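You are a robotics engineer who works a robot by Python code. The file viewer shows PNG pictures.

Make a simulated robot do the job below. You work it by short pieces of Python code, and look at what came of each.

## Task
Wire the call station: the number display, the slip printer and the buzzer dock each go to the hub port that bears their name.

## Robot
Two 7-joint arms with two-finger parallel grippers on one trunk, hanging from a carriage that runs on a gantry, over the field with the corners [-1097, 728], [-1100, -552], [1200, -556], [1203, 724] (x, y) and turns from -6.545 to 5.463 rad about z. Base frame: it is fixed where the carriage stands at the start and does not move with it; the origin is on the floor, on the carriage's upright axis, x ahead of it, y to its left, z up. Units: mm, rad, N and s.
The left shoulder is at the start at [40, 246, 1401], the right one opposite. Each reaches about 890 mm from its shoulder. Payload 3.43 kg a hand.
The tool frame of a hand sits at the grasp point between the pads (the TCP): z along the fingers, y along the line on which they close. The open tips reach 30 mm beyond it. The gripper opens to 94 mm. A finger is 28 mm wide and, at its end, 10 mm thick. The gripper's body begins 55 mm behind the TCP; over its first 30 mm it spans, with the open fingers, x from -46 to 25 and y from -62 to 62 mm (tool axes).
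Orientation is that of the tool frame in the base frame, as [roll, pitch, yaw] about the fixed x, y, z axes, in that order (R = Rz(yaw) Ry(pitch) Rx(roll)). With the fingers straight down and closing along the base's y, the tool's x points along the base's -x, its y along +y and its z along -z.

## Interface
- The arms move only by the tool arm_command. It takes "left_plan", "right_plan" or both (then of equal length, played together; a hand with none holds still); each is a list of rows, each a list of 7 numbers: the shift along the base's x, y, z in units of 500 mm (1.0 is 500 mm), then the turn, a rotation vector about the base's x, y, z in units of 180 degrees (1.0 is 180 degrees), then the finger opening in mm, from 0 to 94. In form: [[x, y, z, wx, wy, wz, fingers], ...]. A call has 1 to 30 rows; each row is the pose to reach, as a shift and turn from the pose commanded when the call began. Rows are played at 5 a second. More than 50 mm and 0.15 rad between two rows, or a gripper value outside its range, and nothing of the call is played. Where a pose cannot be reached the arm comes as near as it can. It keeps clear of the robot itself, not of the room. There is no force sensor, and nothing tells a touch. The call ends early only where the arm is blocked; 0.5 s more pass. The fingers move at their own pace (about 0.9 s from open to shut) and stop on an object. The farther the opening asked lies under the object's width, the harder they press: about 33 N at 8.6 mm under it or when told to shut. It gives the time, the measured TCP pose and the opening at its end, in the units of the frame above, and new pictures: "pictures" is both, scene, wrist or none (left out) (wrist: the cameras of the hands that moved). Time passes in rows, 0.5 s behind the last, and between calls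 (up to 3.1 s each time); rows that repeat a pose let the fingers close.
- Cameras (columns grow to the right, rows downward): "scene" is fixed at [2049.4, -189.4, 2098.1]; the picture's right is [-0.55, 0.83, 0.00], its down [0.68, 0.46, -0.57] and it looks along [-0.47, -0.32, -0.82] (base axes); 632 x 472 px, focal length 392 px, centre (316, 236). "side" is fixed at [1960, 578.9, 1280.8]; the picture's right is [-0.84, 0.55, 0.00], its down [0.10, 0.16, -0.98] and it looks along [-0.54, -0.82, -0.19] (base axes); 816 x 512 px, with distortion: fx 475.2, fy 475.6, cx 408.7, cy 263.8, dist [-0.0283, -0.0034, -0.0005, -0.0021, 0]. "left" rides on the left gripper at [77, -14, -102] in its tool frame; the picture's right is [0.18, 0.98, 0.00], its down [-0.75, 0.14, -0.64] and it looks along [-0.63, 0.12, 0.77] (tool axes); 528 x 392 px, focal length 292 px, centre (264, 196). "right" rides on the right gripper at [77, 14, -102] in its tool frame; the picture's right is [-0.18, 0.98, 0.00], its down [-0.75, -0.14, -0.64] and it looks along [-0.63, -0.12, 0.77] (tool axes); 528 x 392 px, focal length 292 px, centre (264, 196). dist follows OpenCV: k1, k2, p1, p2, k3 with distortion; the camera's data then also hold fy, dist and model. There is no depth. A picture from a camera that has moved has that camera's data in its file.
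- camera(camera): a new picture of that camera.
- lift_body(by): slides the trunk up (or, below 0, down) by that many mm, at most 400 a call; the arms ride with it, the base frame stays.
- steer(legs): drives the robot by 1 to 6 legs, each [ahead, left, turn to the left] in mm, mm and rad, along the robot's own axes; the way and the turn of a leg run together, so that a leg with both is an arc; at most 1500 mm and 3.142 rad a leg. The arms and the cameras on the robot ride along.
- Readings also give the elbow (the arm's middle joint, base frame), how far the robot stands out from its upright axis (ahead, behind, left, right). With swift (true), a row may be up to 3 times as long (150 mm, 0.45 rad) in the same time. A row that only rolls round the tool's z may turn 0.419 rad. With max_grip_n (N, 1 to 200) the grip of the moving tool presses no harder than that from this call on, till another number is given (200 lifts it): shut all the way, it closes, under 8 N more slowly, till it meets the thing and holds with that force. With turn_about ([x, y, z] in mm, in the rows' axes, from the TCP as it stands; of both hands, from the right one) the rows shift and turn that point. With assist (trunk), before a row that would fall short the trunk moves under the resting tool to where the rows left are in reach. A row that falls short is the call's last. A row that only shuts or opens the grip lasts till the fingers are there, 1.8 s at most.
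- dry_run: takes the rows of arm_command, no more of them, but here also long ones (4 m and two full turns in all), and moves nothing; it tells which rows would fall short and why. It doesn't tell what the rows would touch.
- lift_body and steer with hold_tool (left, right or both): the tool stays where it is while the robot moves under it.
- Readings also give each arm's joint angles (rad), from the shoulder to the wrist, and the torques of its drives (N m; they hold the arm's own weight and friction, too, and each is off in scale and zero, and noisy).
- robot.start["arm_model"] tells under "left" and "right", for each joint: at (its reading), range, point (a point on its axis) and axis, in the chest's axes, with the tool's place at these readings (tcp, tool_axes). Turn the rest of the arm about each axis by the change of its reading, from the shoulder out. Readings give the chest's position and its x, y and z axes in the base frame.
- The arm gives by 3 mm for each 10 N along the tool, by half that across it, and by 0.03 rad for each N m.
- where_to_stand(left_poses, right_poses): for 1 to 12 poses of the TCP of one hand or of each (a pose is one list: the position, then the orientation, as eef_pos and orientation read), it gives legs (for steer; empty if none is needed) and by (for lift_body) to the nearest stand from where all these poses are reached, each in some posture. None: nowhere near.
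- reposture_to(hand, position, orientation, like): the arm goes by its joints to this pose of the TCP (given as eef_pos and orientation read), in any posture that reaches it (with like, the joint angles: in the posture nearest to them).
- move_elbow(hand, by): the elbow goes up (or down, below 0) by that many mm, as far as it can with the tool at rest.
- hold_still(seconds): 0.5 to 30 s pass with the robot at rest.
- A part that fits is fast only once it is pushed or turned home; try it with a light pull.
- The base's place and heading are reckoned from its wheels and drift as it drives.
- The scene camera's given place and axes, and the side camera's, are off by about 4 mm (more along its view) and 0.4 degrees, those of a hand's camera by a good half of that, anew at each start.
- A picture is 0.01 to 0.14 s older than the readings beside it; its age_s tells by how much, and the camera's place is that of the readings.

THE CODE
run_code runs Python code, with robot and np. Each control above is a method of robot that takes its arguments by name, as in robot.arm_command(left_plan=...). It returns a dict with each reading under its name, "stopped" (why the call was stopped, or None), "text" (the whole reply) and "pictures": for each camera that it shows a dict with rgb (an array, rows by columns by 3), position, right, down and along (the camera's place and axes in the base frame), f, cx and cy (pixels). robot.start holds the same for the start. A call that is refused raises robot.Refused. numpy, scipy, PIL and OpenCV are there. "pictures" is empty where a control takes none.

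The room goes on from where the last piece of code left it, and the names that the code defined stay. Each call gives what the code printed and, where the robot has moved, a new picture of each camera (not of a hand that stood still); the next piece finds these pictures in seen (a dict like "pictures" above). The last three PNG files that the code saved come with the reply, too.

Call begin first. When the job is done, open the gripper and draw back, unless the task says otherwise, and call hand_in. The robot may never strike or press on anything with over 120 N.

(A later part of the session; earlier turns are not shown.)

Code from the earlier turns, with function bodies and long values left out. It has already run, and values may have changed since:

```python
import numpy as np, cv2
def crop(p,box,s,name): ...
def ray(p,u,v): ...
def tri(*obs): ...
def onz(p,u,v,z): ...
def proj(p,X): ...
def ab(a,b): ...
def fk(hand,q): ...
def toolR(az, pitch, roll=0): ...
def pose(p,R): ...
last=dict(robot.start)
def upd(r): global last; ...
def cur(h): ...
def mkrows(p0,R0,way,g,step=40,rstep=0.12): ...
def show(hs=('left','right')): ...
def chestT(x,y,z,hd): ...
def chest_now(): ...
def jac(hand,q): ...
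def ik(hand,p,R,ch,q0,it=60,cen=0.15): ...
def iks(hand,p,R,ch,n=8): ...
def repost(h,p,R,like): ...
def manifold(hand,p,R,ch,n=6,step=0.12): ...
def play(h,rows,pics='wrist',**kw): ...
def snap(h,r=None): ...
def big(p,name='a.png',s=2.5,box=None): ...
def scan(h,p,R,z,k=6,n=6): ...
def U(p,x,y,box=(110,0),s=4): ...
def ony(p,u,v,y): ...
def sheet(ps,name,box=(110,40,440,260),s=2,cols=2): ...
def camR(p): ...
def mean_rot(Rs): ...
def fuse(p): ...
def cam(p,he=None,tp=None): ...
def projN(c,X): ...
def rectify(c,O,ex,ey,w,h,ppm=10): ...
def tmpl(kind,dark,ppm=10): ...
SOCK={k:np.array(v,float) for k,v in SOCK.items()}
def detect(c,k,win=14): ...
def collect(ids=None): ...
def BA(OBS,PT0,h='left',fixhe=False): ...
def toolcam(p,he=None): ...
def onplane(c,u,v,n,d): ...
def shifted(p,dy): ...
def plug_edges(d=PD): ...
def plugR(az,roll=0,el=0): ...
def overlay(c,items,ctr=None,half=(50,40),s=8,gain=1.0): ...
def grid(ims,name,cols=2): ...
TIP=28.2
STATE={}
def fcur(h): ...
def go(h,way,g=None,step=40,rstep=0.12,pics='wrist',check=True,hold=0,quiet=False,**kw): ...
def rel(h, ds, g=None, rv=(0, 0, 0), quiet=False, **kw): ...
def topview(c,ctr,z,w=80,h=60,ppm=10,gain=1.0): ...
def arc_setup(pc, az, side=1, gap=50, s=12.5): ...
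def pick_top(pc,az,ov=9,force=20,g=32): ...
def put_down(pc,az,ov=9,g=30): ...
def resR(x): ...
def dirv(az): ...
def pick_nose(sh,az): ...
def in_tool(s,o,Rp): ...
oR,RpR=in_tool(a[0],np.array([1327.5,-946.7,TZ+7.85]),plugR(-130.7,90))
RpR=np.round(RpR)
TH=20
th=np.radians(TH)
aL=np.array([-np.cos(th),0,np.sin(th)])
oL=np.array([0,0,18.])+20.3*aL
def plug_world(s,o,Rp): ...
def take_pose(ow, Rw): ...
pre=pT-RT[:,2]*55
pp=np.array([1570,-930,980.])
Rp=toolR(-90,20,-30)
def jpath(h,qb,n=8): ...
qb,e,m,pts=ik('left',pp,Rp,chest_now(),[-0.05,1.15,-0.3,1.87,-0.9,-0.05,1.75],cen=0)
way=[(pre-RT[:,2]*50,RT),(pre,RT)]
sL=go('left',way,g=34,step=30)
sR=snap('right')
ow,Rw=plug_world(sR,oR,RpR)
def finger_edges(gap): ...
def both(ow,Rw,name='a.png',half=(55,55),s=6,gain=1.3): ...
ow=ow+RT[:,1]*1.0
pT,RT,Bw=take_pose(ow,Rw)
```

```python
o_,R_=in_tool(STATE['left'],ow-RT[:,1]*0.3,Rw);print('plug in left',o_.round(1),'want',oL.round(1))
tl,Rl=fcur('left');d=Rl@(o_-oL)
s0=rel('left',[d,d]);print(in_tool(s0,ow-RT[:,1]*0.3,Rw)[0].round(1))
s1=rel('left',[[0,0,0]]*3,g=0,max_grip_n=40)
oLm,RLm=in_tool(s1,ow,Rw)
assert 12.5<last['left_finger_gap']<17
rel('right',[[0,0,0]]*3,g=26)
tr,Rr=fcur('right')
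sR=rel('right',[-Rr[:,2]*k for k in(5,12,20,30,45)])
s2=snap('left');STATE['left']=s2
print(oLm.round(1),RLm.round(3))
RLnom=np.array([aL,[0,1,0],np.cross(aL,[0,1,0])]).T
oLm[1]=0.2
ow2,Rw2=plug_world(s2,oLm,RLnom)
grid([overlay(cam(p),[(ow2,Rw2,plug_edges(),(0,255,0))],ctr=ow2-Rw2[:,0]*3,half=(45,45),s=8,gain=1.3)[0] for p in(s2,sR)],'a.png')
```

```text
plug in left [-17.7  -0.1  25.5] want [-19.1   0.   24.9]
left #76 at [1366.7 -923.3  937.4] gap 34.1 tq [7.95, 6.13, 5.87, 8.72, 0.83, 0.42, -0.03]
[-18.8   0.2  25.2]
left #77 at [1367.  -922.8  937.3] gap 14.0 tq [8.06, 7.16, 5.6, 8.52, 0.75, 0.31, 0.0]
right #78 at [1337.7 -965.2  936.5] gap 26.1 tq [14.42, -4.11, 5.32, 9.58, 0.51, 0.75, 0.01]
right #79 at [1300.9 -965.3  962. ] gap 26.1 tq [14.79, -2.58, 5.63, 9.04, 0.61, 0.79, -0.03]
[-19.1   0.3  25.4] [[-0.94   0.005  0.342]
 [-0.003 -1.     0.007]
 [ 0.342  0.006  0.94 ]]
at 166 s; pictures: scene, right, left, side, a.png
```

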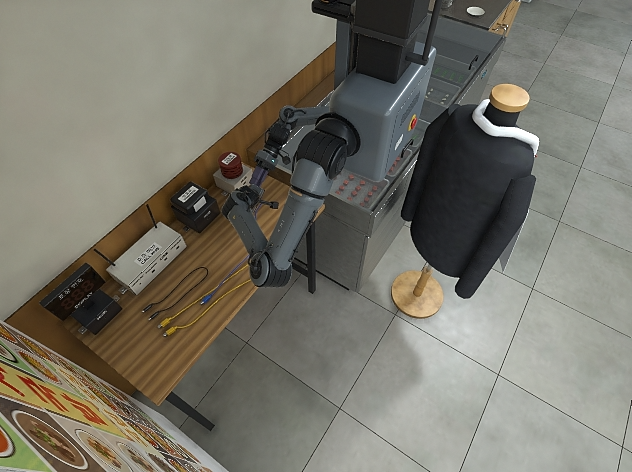

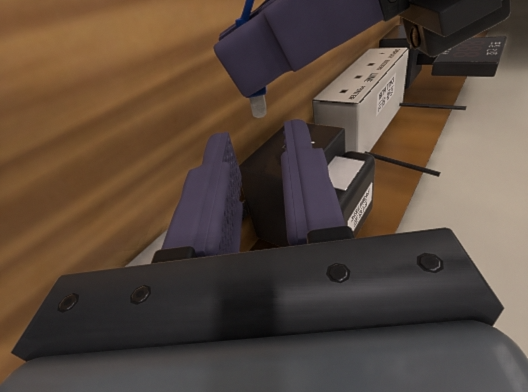

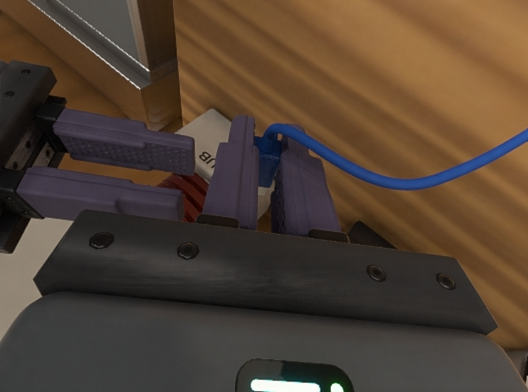

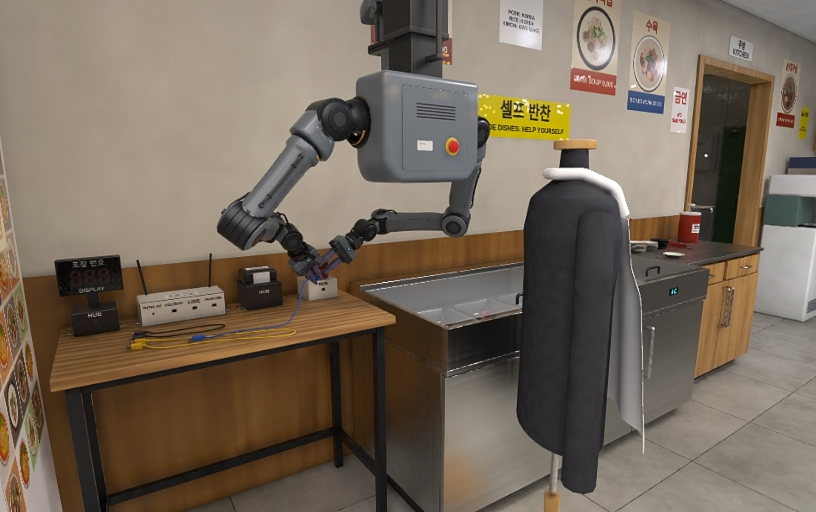

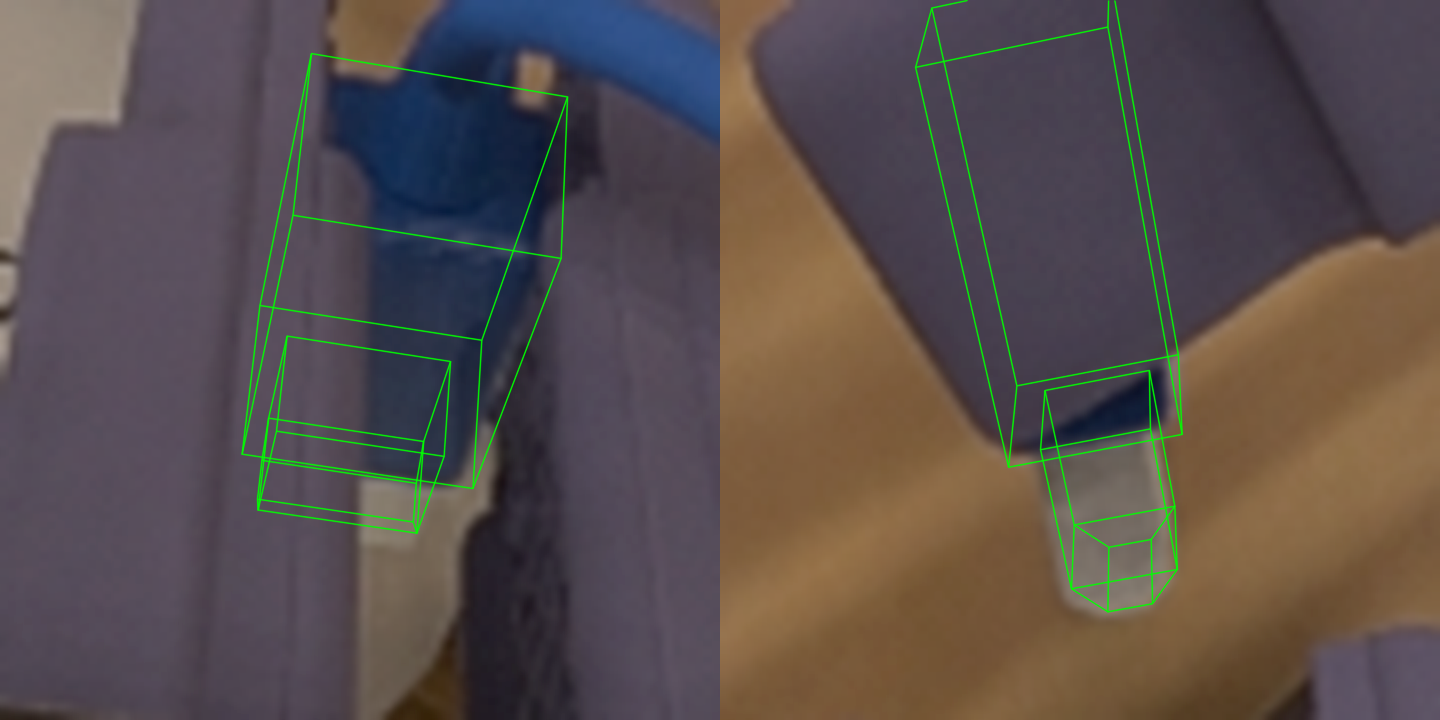

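```python
AZ=-90.2
def ins_pose(k,d,o=None,roll=0,dx=0,dz=0,nose=13.,th_=None,az=None):
    # nose tip d mm in front of the face
    o=oLm if o is None else o;az=AZ if az is None else az
    R=toolR(az,TH if th_ is None else th_,roll)
    return SOCK[k]+[dx,0,dz]-dirv(az)*(d+nose)-R@o,R
oLm=oLm+aL*0.8
go('right',[([1270,-965,960],toolR(-70,15,30))],g=60,quiet=True)
sL=go('left',[([1450,-950,915],toolR(-90,20,-12)),ins_pose('prn',60),ins_pose('prn',20)],step=25)
sR=go('right',[([1320,-985,892],toolR(-27,38))],g=70)
def sock_edges(kind='r'):
    if kind=='r':
        c=[np.array(v,float) for v in([-6.2,0,-4.35],[6.2,0,-4.35],[6.2,0,4.35],[-6.2,0,4.35])]
    else: c=[np.array([3.1*np.cos(t),0,3.1*np.sin(t)]) for t in np.linspace(0,2*np.pi,17)[:-1]]
    return [(c[i],c[(i+1)%len(c)]) for i in range(len(c))]
def look(k,name='a.png',gain=1.6,E=None,hl=(24,30),hr=(24,30),s=12,raw=True):
    sL=STATE['left'];sR=snap('right');STATE['right']=sR
    ow,Rw=plug_world(sL,oLm,RLnom)
    E=[e for e in plug_edges() if max(e[0][0],e[1][0])>1] if E is None else E
    its=[(ow,Rw,E,(0,255,0)),(SOCK[k],np.eye(3),sock_edges('c' if k in('hD','disp') else 'r'),(255,60,60))]
    ims=[]
    for p,h_ in((sL,hl),(sR,hr)):
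        ctr=(SOCK[k]+ow+Rw[:,0]*10)/2
        if raw: ims.append(overlay(cam(p),[],ctr=ctr,half=h_,s=s,gain=gain)[0])
        ims.append(overlay(cam(p),its,ctr=ctr,half=h_,s=s,gain=gain)[0])
    grid(ims,name,2)
    print('shoulder rel socket',(ow-SOCK[k]).round(2),'axis',Rw[:,0].round(3),'wide',Rw[:,1].round(3))
look('prn')
```

```text
left #82 at [ 1493.9 -1020.1   859.5] err [-0.5  0.2  0.9] [ 0.2 -0.2  0.1] gap 13.9 q [0.33, 0.675, -0.707, 1.532, -0.81, -0.848, 1.44] elb [1651.9, -675.6, 1154.3]
right #83 at [1320.4 -983.9  891.4] err [ 0.4  1.1 -0.6] [-0.3  0.1 -0. ] gap 69.8 q [0.62, 0.309, -1.314, 1.487, -0.48, -0.606, 0.888] elb [898.4, -815.2, 1144.0]
shoulder rel socket [-0.28 33.24  0.76] axis [-0.002 -1.    -0.004] wide [ 1.    -0.002  0.004]
at 172 s; pictures: scene, right, left, side, a.png
```

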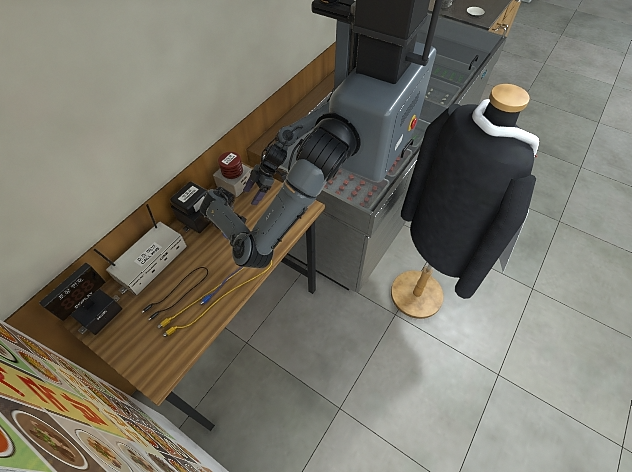

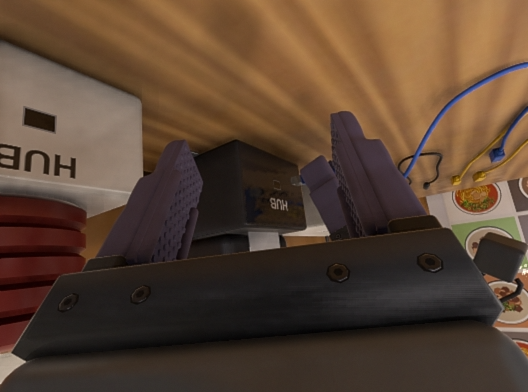

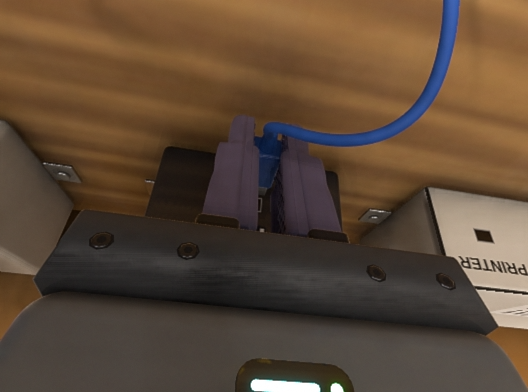

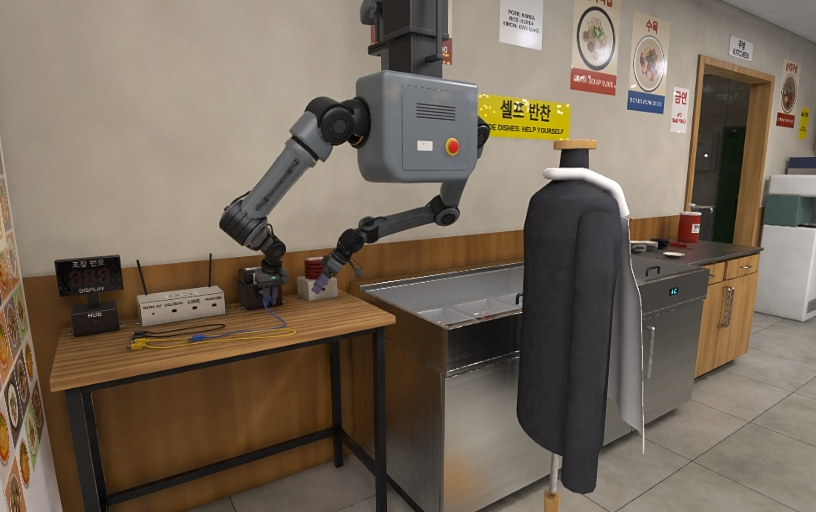

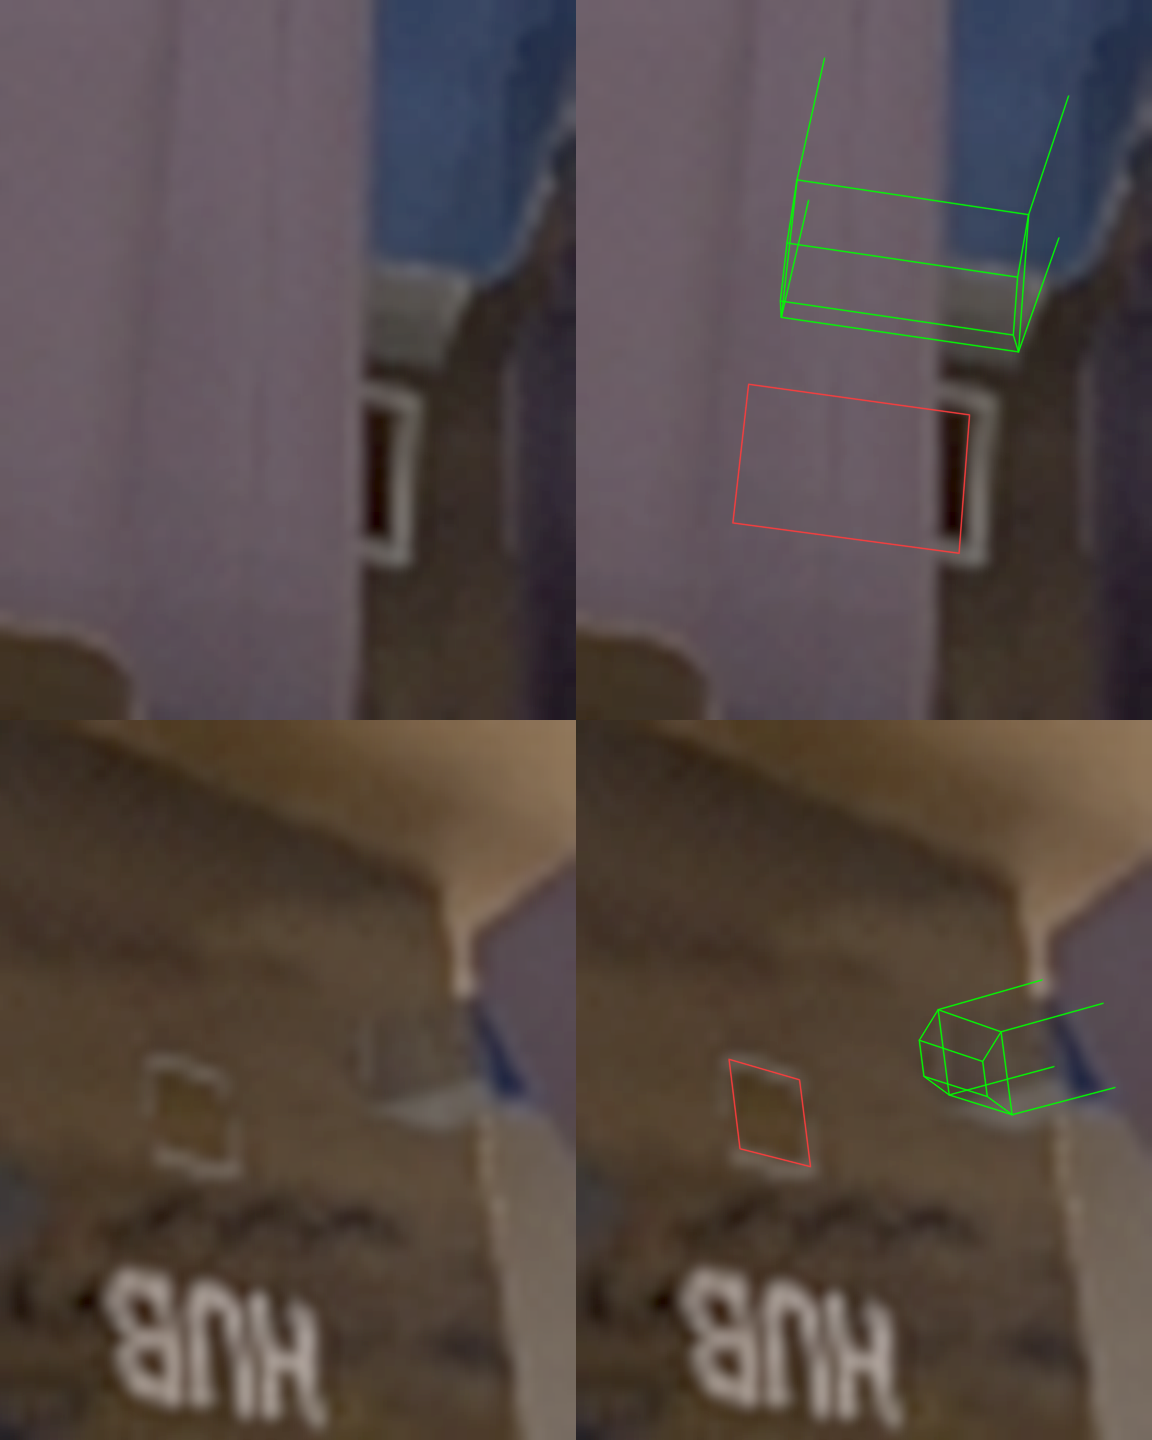

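```python
upL=np.array([-np.sin(th),0,-np.cos(th)])
oLm=oLm+0.7*upL
def approach(k,d,n=4,dx=0,dz=0,**kw):
    p,R=ins_pose(k,d,dx=dx,dz=dz,**kw);s=STATE['left']
    t,Rc=fuse(s);delta=(p+R@oLm)-(t+Rc@oLm)
    return rel('left',[delta*(i+1)/n for i in range(n)]+[delta])
approach('prn',7);approach('prn',2,n=2)
look('prn')
```

```text
left #85 at [ 1495.1 -1033.1   858.5] gap 13.9 tq [13.95, 5.7, 6.63, 7.55, 0.64, -0.03, -0.02]
left #86 at [ 1494.2 -1038.4   856.6] gap 13.9 tq [14.28, 5.8, 7.02, 7.85, 0.7, 0.11, -0.09]
shoulder rel socket [ 0.   14.9  -1.44] axis [-0.002 -1.    -0.003] wide [ 1.    -0.002  0.004]
at 174 s; pictures: scene, left, side, a.png
```

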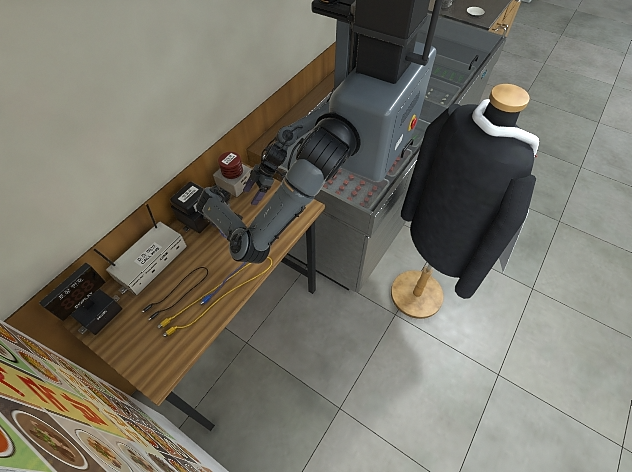

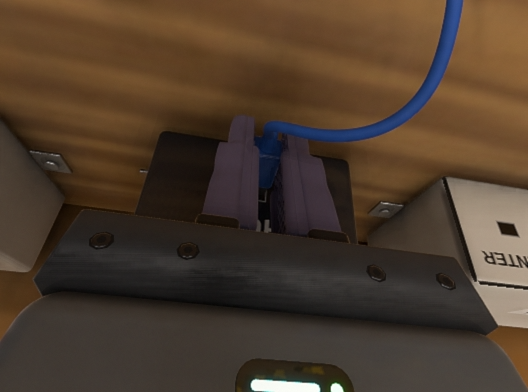

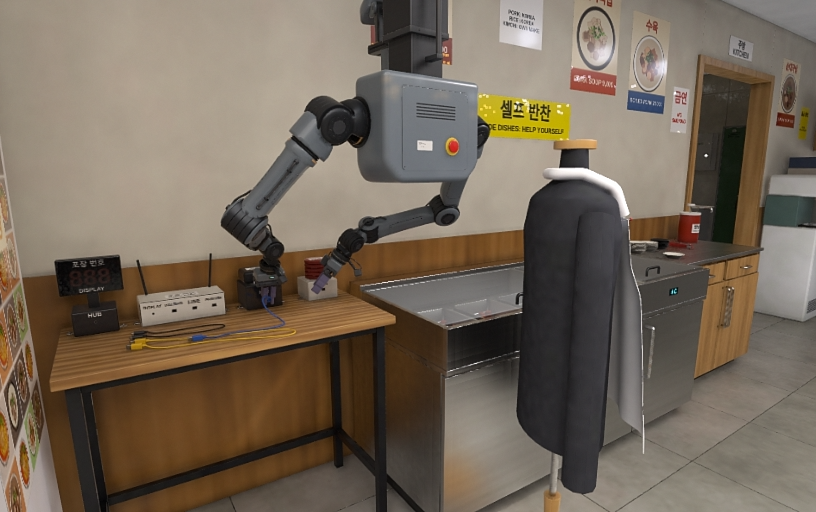

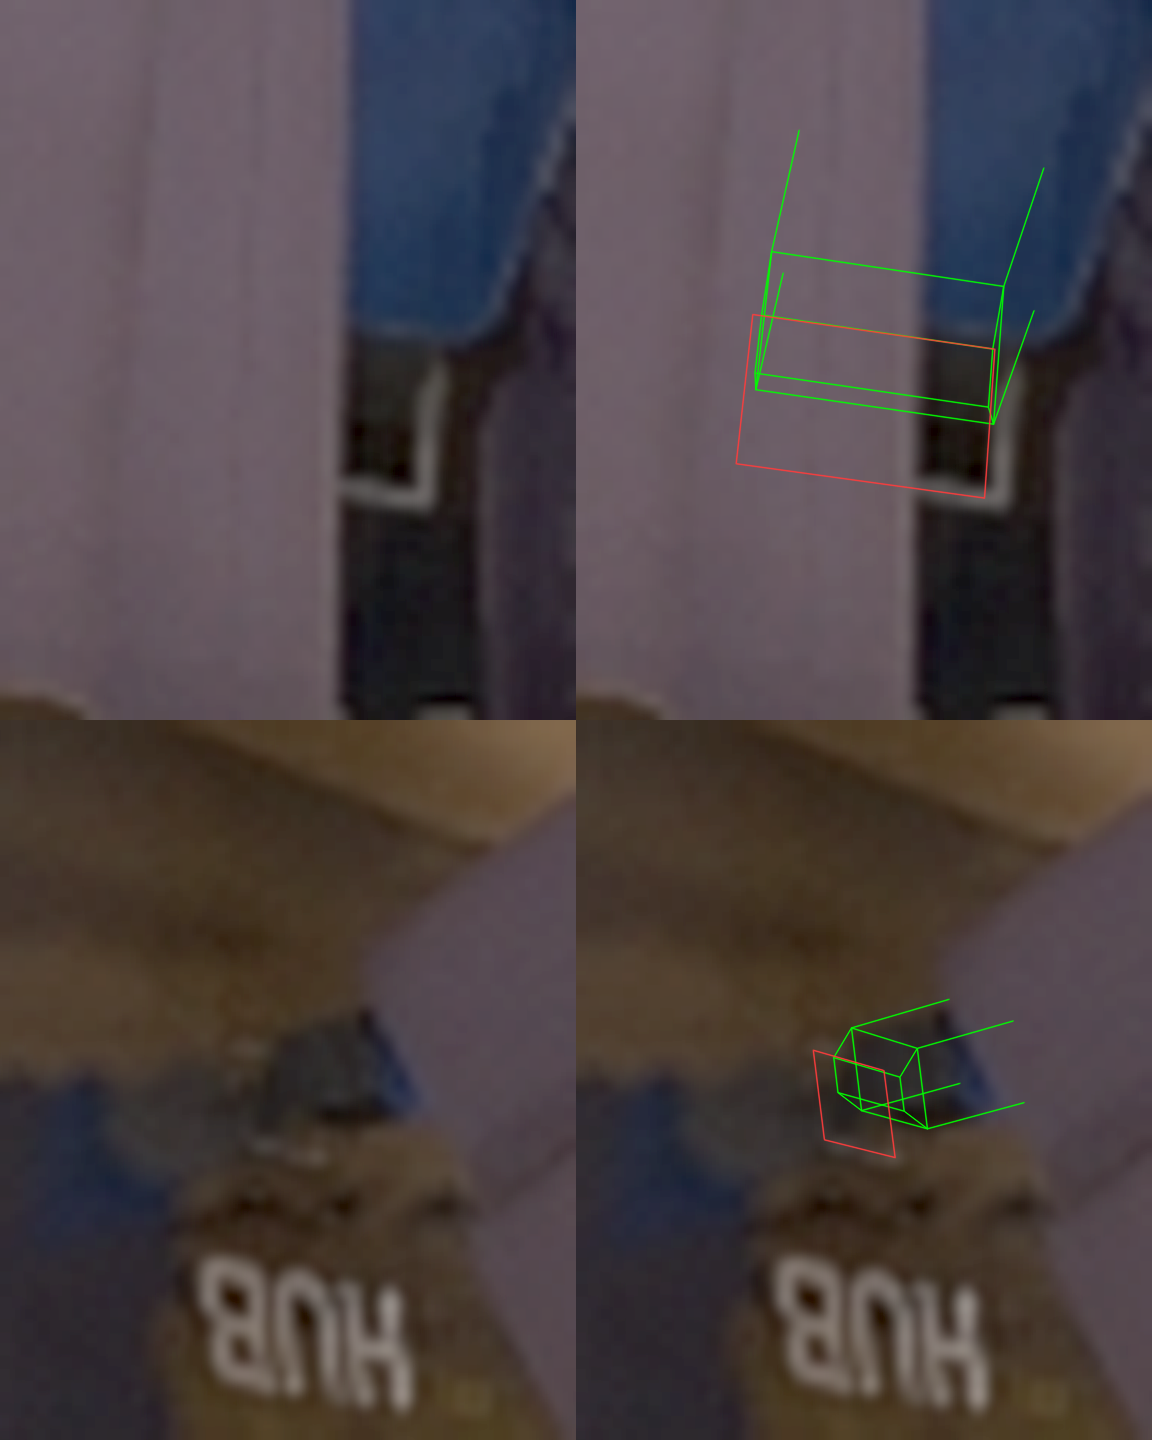

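```python
def wrench(h,tq0):
    q=np.array(last[h+'_joint angles']);p,R,pts,ax=fk(h,q);cc,CC=chest_now()
    Jv=np.cross(ax,p-pts)/1000
    F=np.linalg.lstsq(Jv,np.array(last[h+'_joint torques'])-tq0,rcond=None)[0]
    return (CC@F).round(1)
def push(k,d,n=4,dx=0,dz=0,az=None):
    D_=dirv(AZ if az is None else az)*d
    side=np.array([dx,0,dz])
    s=rel('left',([side] if np.any(side) else [])+[side+D_*(i+1)/n for i in range(n)]+[side+D_],quiet=True)
    ow,Rw=plug_world(s,oLm,RLnom)
    print('#%d'%s['id'],'shoulder rel socket',(ow-SOCK[k]).round(1),'F',wrench('left',TQ0),'gap',last['left_finger_gap'])
    return s
TQ0=np.array(last['left_joint torques'])
push('prn',4,dz=0.7);push('prn',4)
look('prn')
```

```text
#88 shoulder rel socket [ 0.6 10.5 -0.9] F [ 0.1 -0.5 -0.5] gap 13.9
#89 shoulder rel socket [0.5 8.3 0. ] F [-0.  -1.8 -0.3] gap 13.9
shoulder rel socket [0.46 8.32 0.02] axis [-0.003 -1.    -0.004] wide [ 1.    -0.003  0.005]
at 177 s; pictures: scene, left, side, a.png
```

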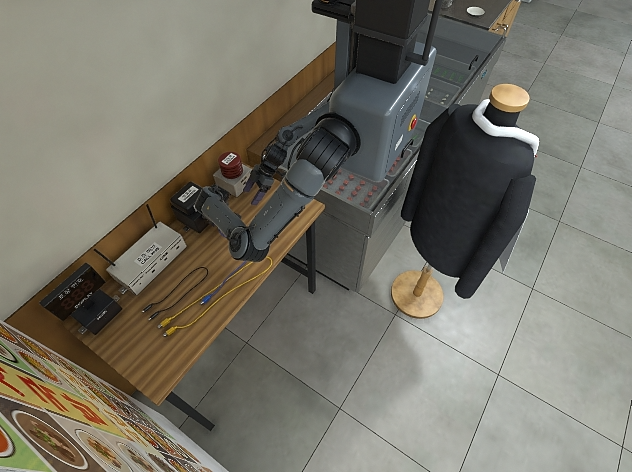

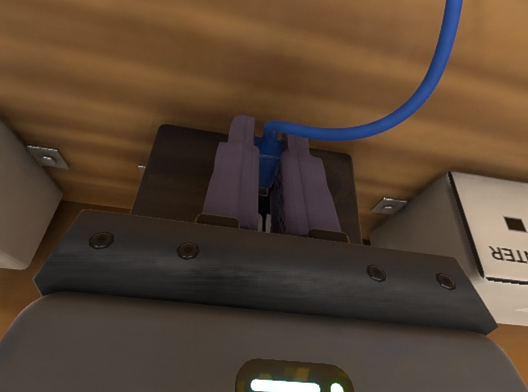

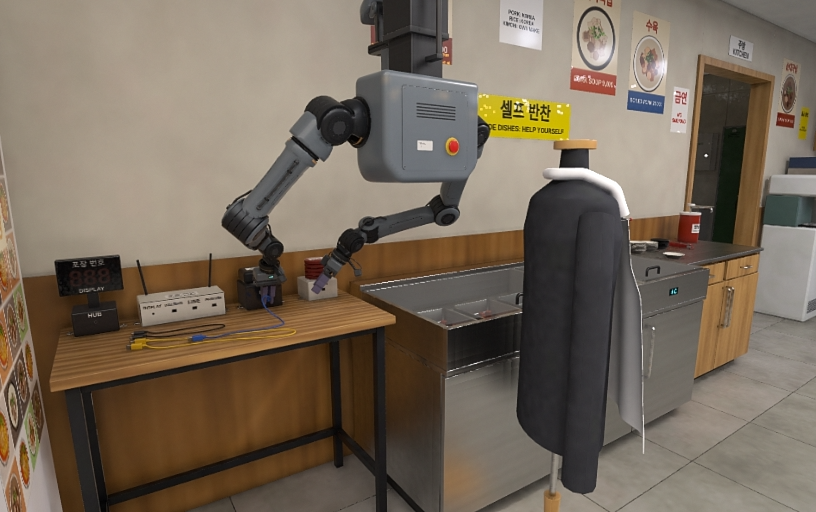

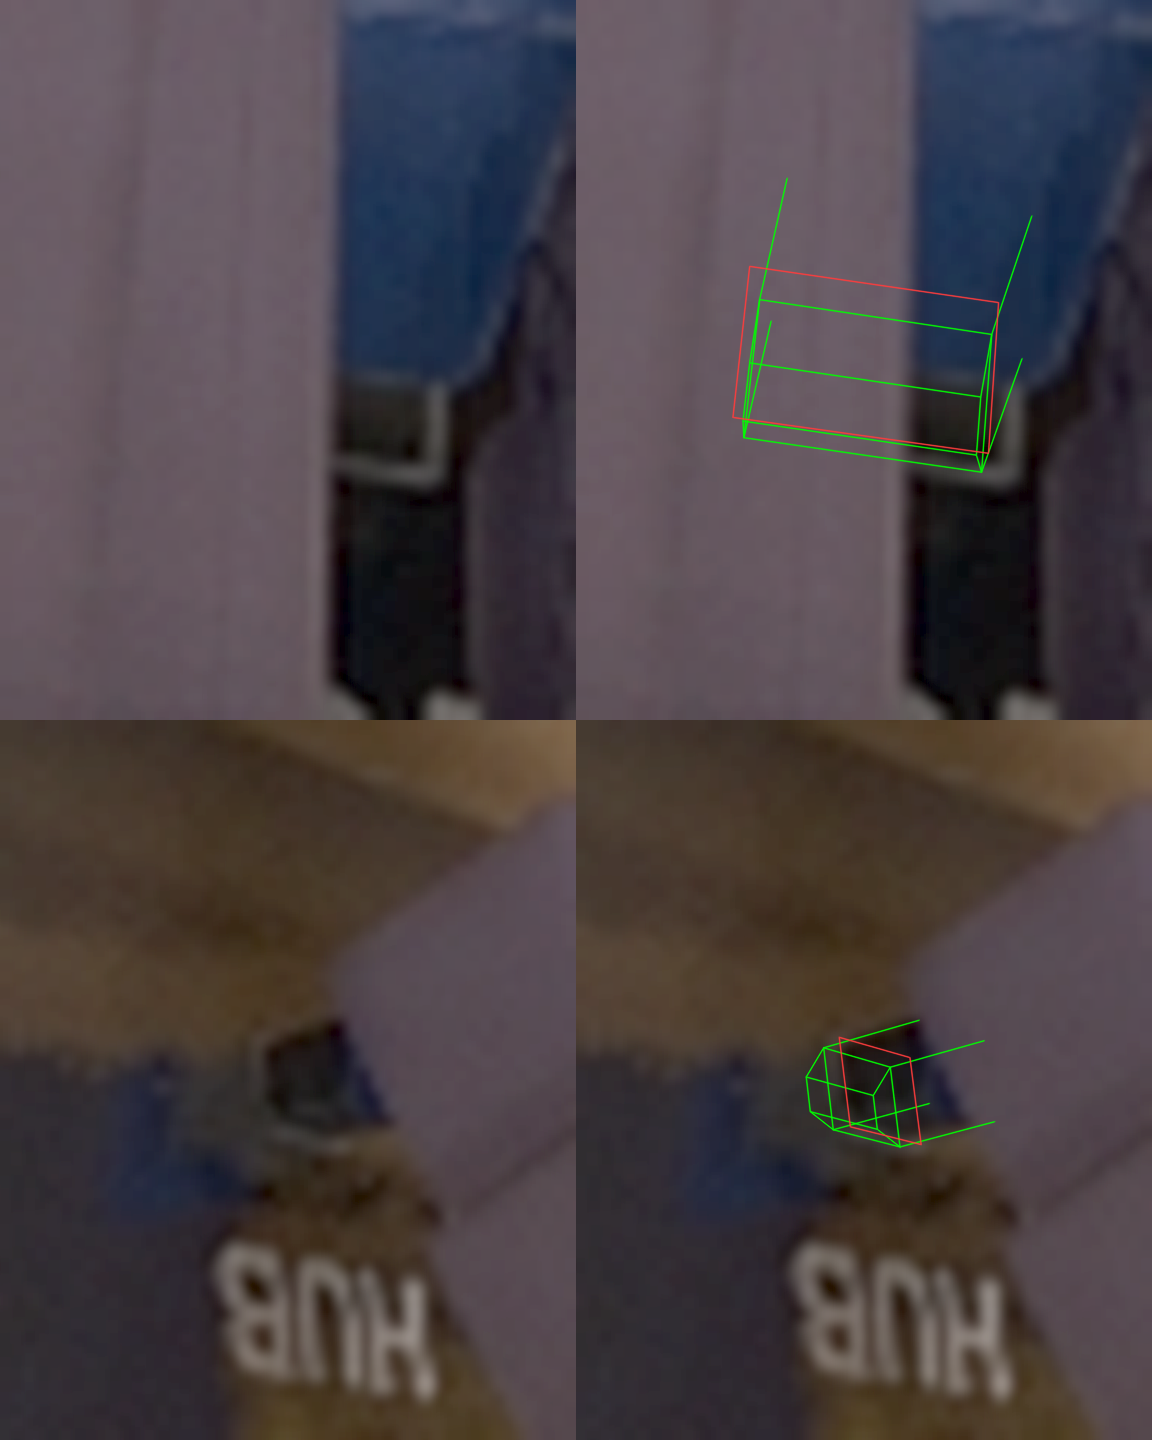

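```python
for i in range(5):
    push('prn',2.5,n=2)
    if wrench('left',TQ0)[1]<-16: break
look('prn')
```

```text
#91 shoulder rel socket [ 0.8  5.5 -0.3] F [-0.8 -4.1 -2. ] gap 13.9
#92 shoulder rel socket [ 0.4  4.3 -0.4] F [ 0.3 -4.6 -1.2] gap 13.9
#93 shoulder rel socket [-0.4  3.6  0. ] F [-0.5 -9.7 -4.1] gap 13.9
#94 shoulder rel socket [ 0.3  0.2 -0.4] F [ -1.1 -10.1  -5.7] gap 13.9
#95 shoulder rel socket [ 0.  -1.6  0.5] F [-0.9 -8.7 -2.9] gap 13.9
shoulder rel socket [ 0.04 -1.63  0.52] axis [-0.004 -1.    -0.007] wide [ 1.    -0.004  0.007]
at 181 s; pictures: scene, left, side, a.png
```

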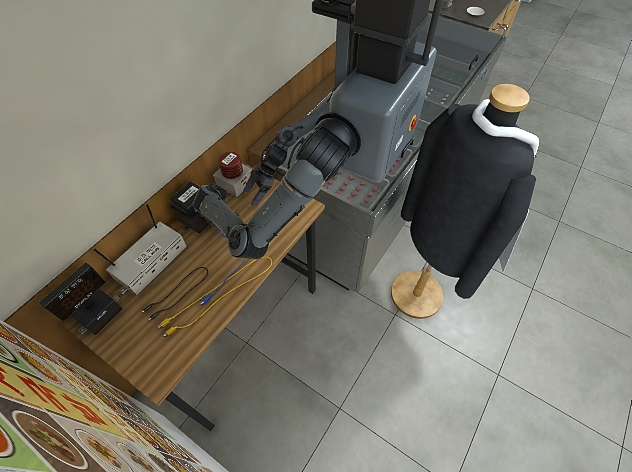

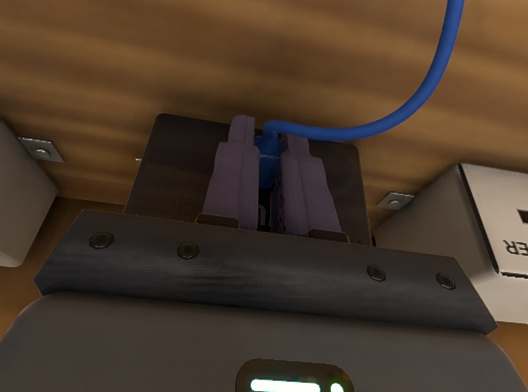

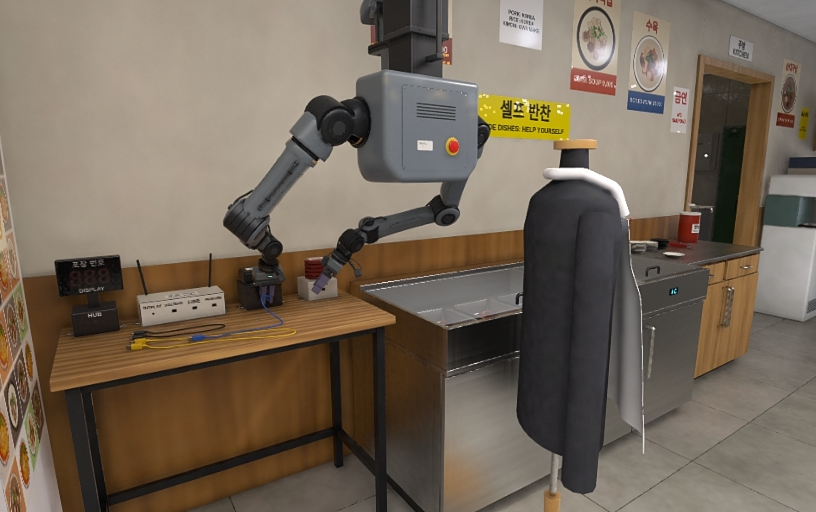

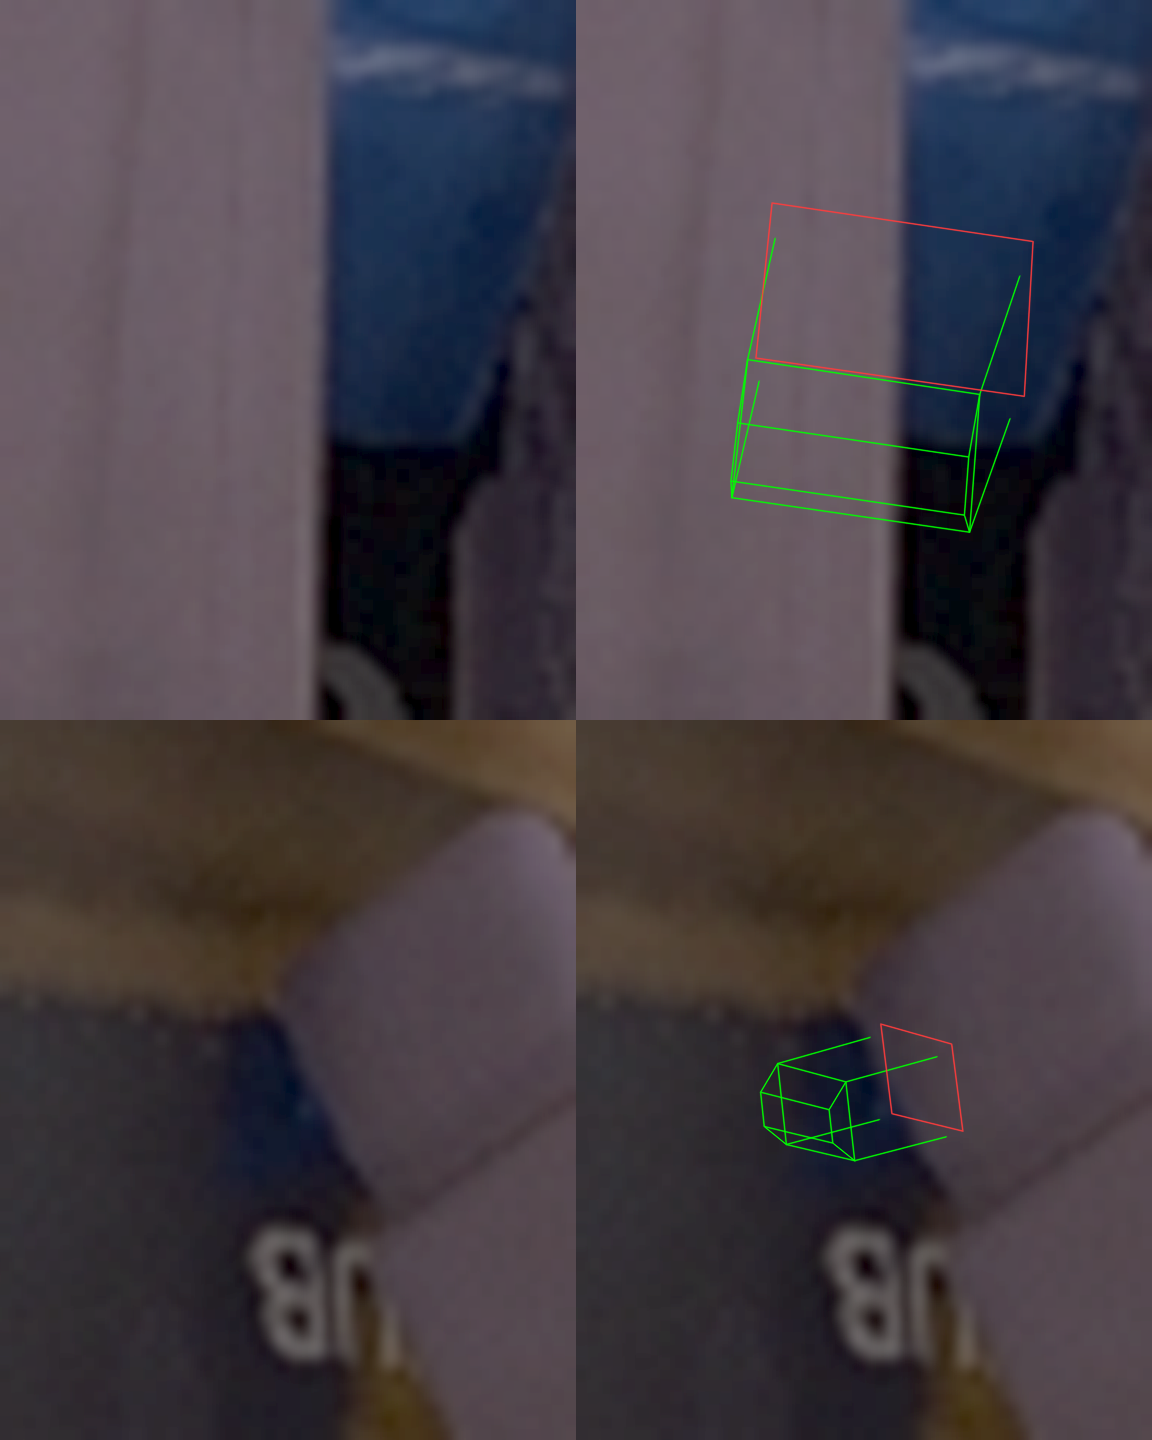

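```python
push('prn',2,n=2)
for i in range(4):
    push('prn',-2,n=2)
    if wrench('left',TQ0)[1]>3: break
```

```text
#97 shoulder rel socket [-0.1 -1.7  0.6] F [ -0.7 -11.8  -5.2] gap 13.9
#98 shoulder rel socket [ 0.2 -1.6  0.5] F [ -0.9 -10.4  -4.7] gap 13.9
#99 shoulder rel socket [ 0.1 -1.1  0.1] F [-1.2 -6.  -2. ] gap 13.9
#100 shoulder rel socket [-0.1 -0.8 -0.4] F [-0.9 -3.1 -0.4] gap 13.9
#101 shoulder rel socket [-0.1 -0.9 -0. ] F [-1.3  0.5  2.2] gap 13.9
at 184 s; pictures: scene, side
```

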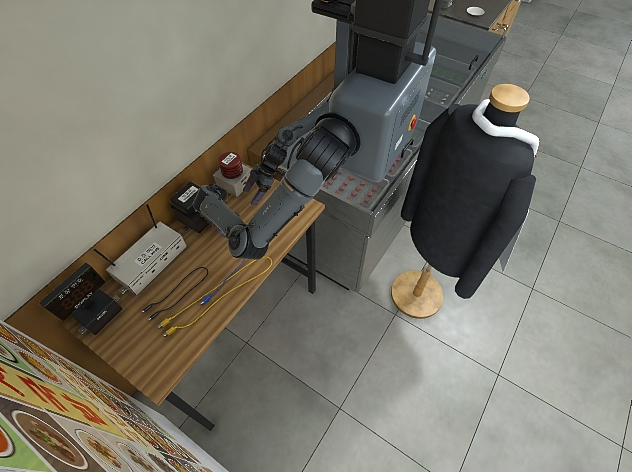

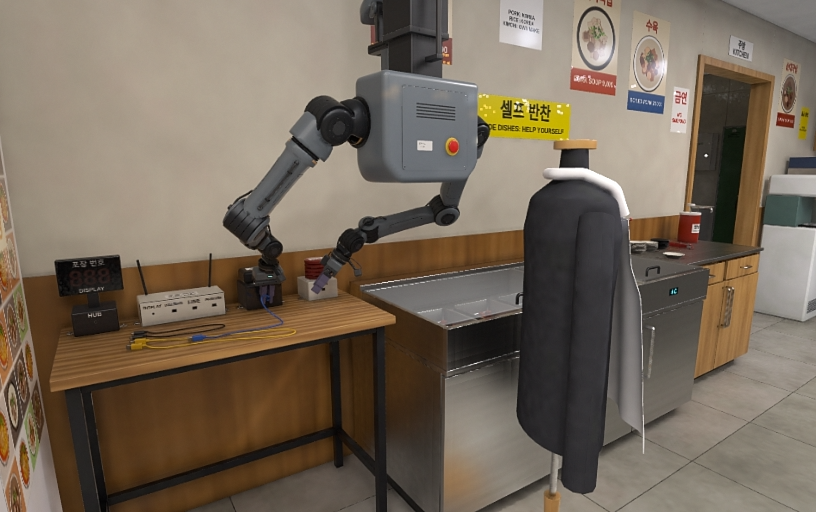

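```python
push('prn',-2.5,n=2)
push('prn',11,n=5)
push('prn',-7.5,n=3)
rel('left',[[0,0,0]]*3,g=30)
tl,Rl=fcur('left')
s=rel('left',[-Rl[:,2]*k for k in(4,10,18,28,40)])
sR=snap('right')
grid([overlay(cam(p),[],ctr=SOCK['prn']+[0,10,0],half=h_,s=sc,gain=1.7)[0] for p,h_,sc in((s,(48,48),7),(sR,(28,28),12))],'a.png')
```

```text
#102 shoulder rel socket [-0.2 -0.2 -0.5] F [-0.6  7.8  7. ] gap 13.9
#103 shoulder rel socket [-0.4 -2.5  0.1] F [  0.8 -17.4  -9.6] gap 13.9
#104 shoulder rel socket [-0.8 -0.8 -0.1] F [-2.  -2.8 -1.2] gap 13.9
left #105 at [ 1493.2 -1054.2   858.2] gap 29.9 tq [14.43, 5.62, 6.85, 7.8, 0.58, 0.0, -0.02]
left #106 at [ 1493.1 -1041.1   895.9] gap 29.9 tq [14.62, 5.62, 7.08, 7.69, 0.53, 0.03, -0.03]
at 190 s; pictures: scene, left, side, a.png
```

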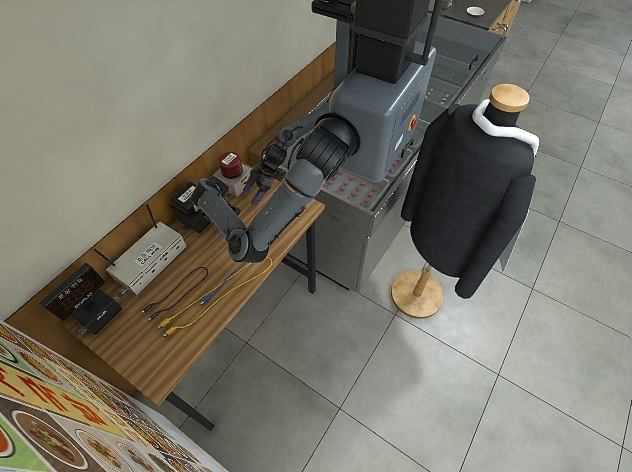

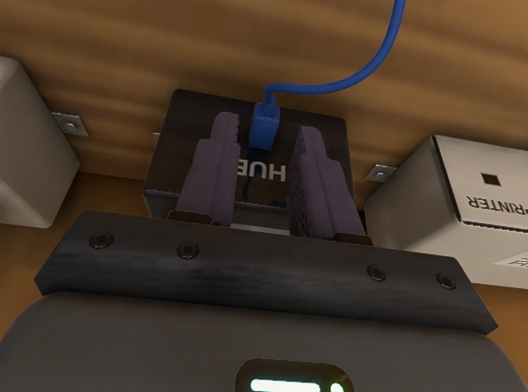

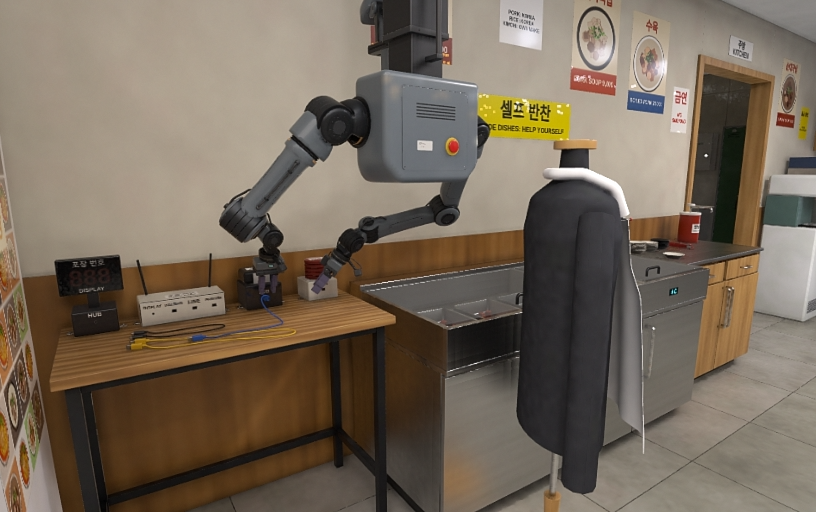

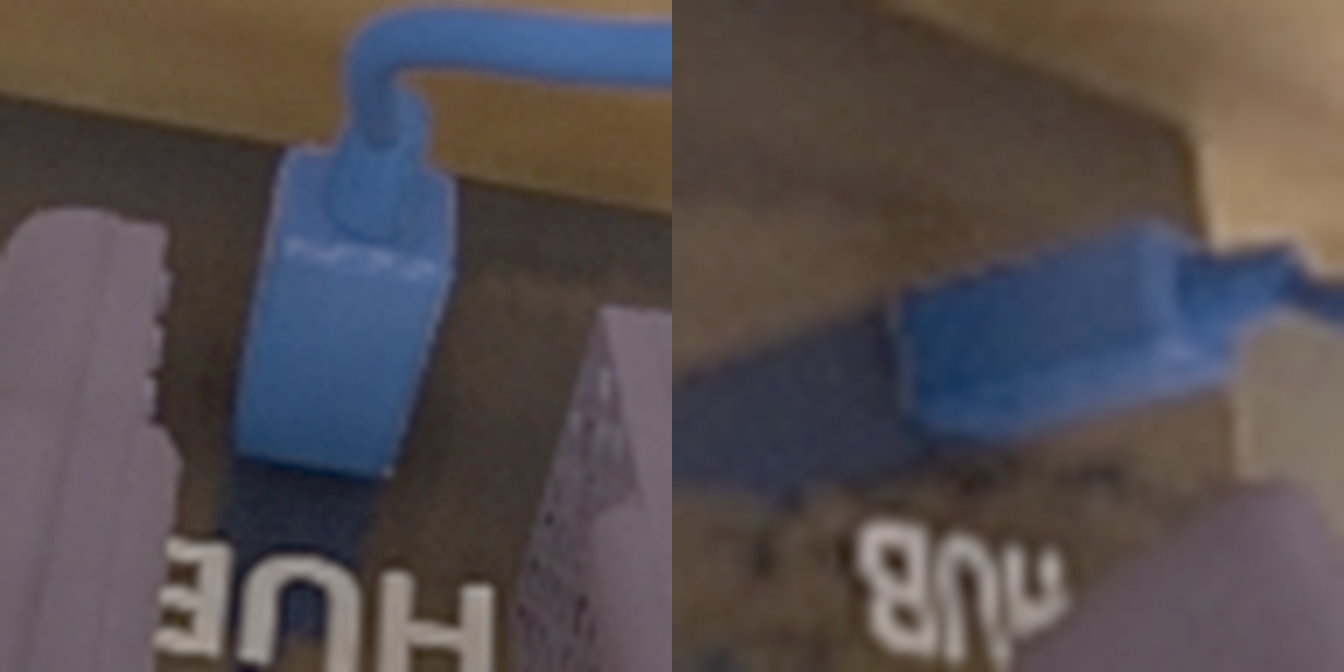

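```python
sc_=robot.camera(camera='side')['pictures']['side'];print(onz(sc_,198,338,808))
go('right',[([1270,-930,950],toolR(-20,50))],g=40,quiet=True)
way=[([1540,-1000,930],toolR(-80,20)),([1680,-920,920],toolR(-30,10)),([1745,-868,872],toolR(10,0))]
print(robot.dry_run(left_plan=mkrows(*fcur('left'),way,36))['text'])
sA=go('left',way,g=36)
grid([topview(cam(sA),(1745,-865),815.3,100,80)],'a.png',1)
```

```text
[1751.9 -848.   808. ]
every row is in reach
left #109 at [1746.1 -867.9  873.4] err [1.1 0.1 1.4] [-0.3 -0.  -0.1] gap 35.8 q [0.009, 0.948, -0.143, 1.374, -1.299, -0.583, 3.011] elb [1720.8, -588.2, 1209.3]
at 194 s; pictures: scene, right, left, side, a.png
```

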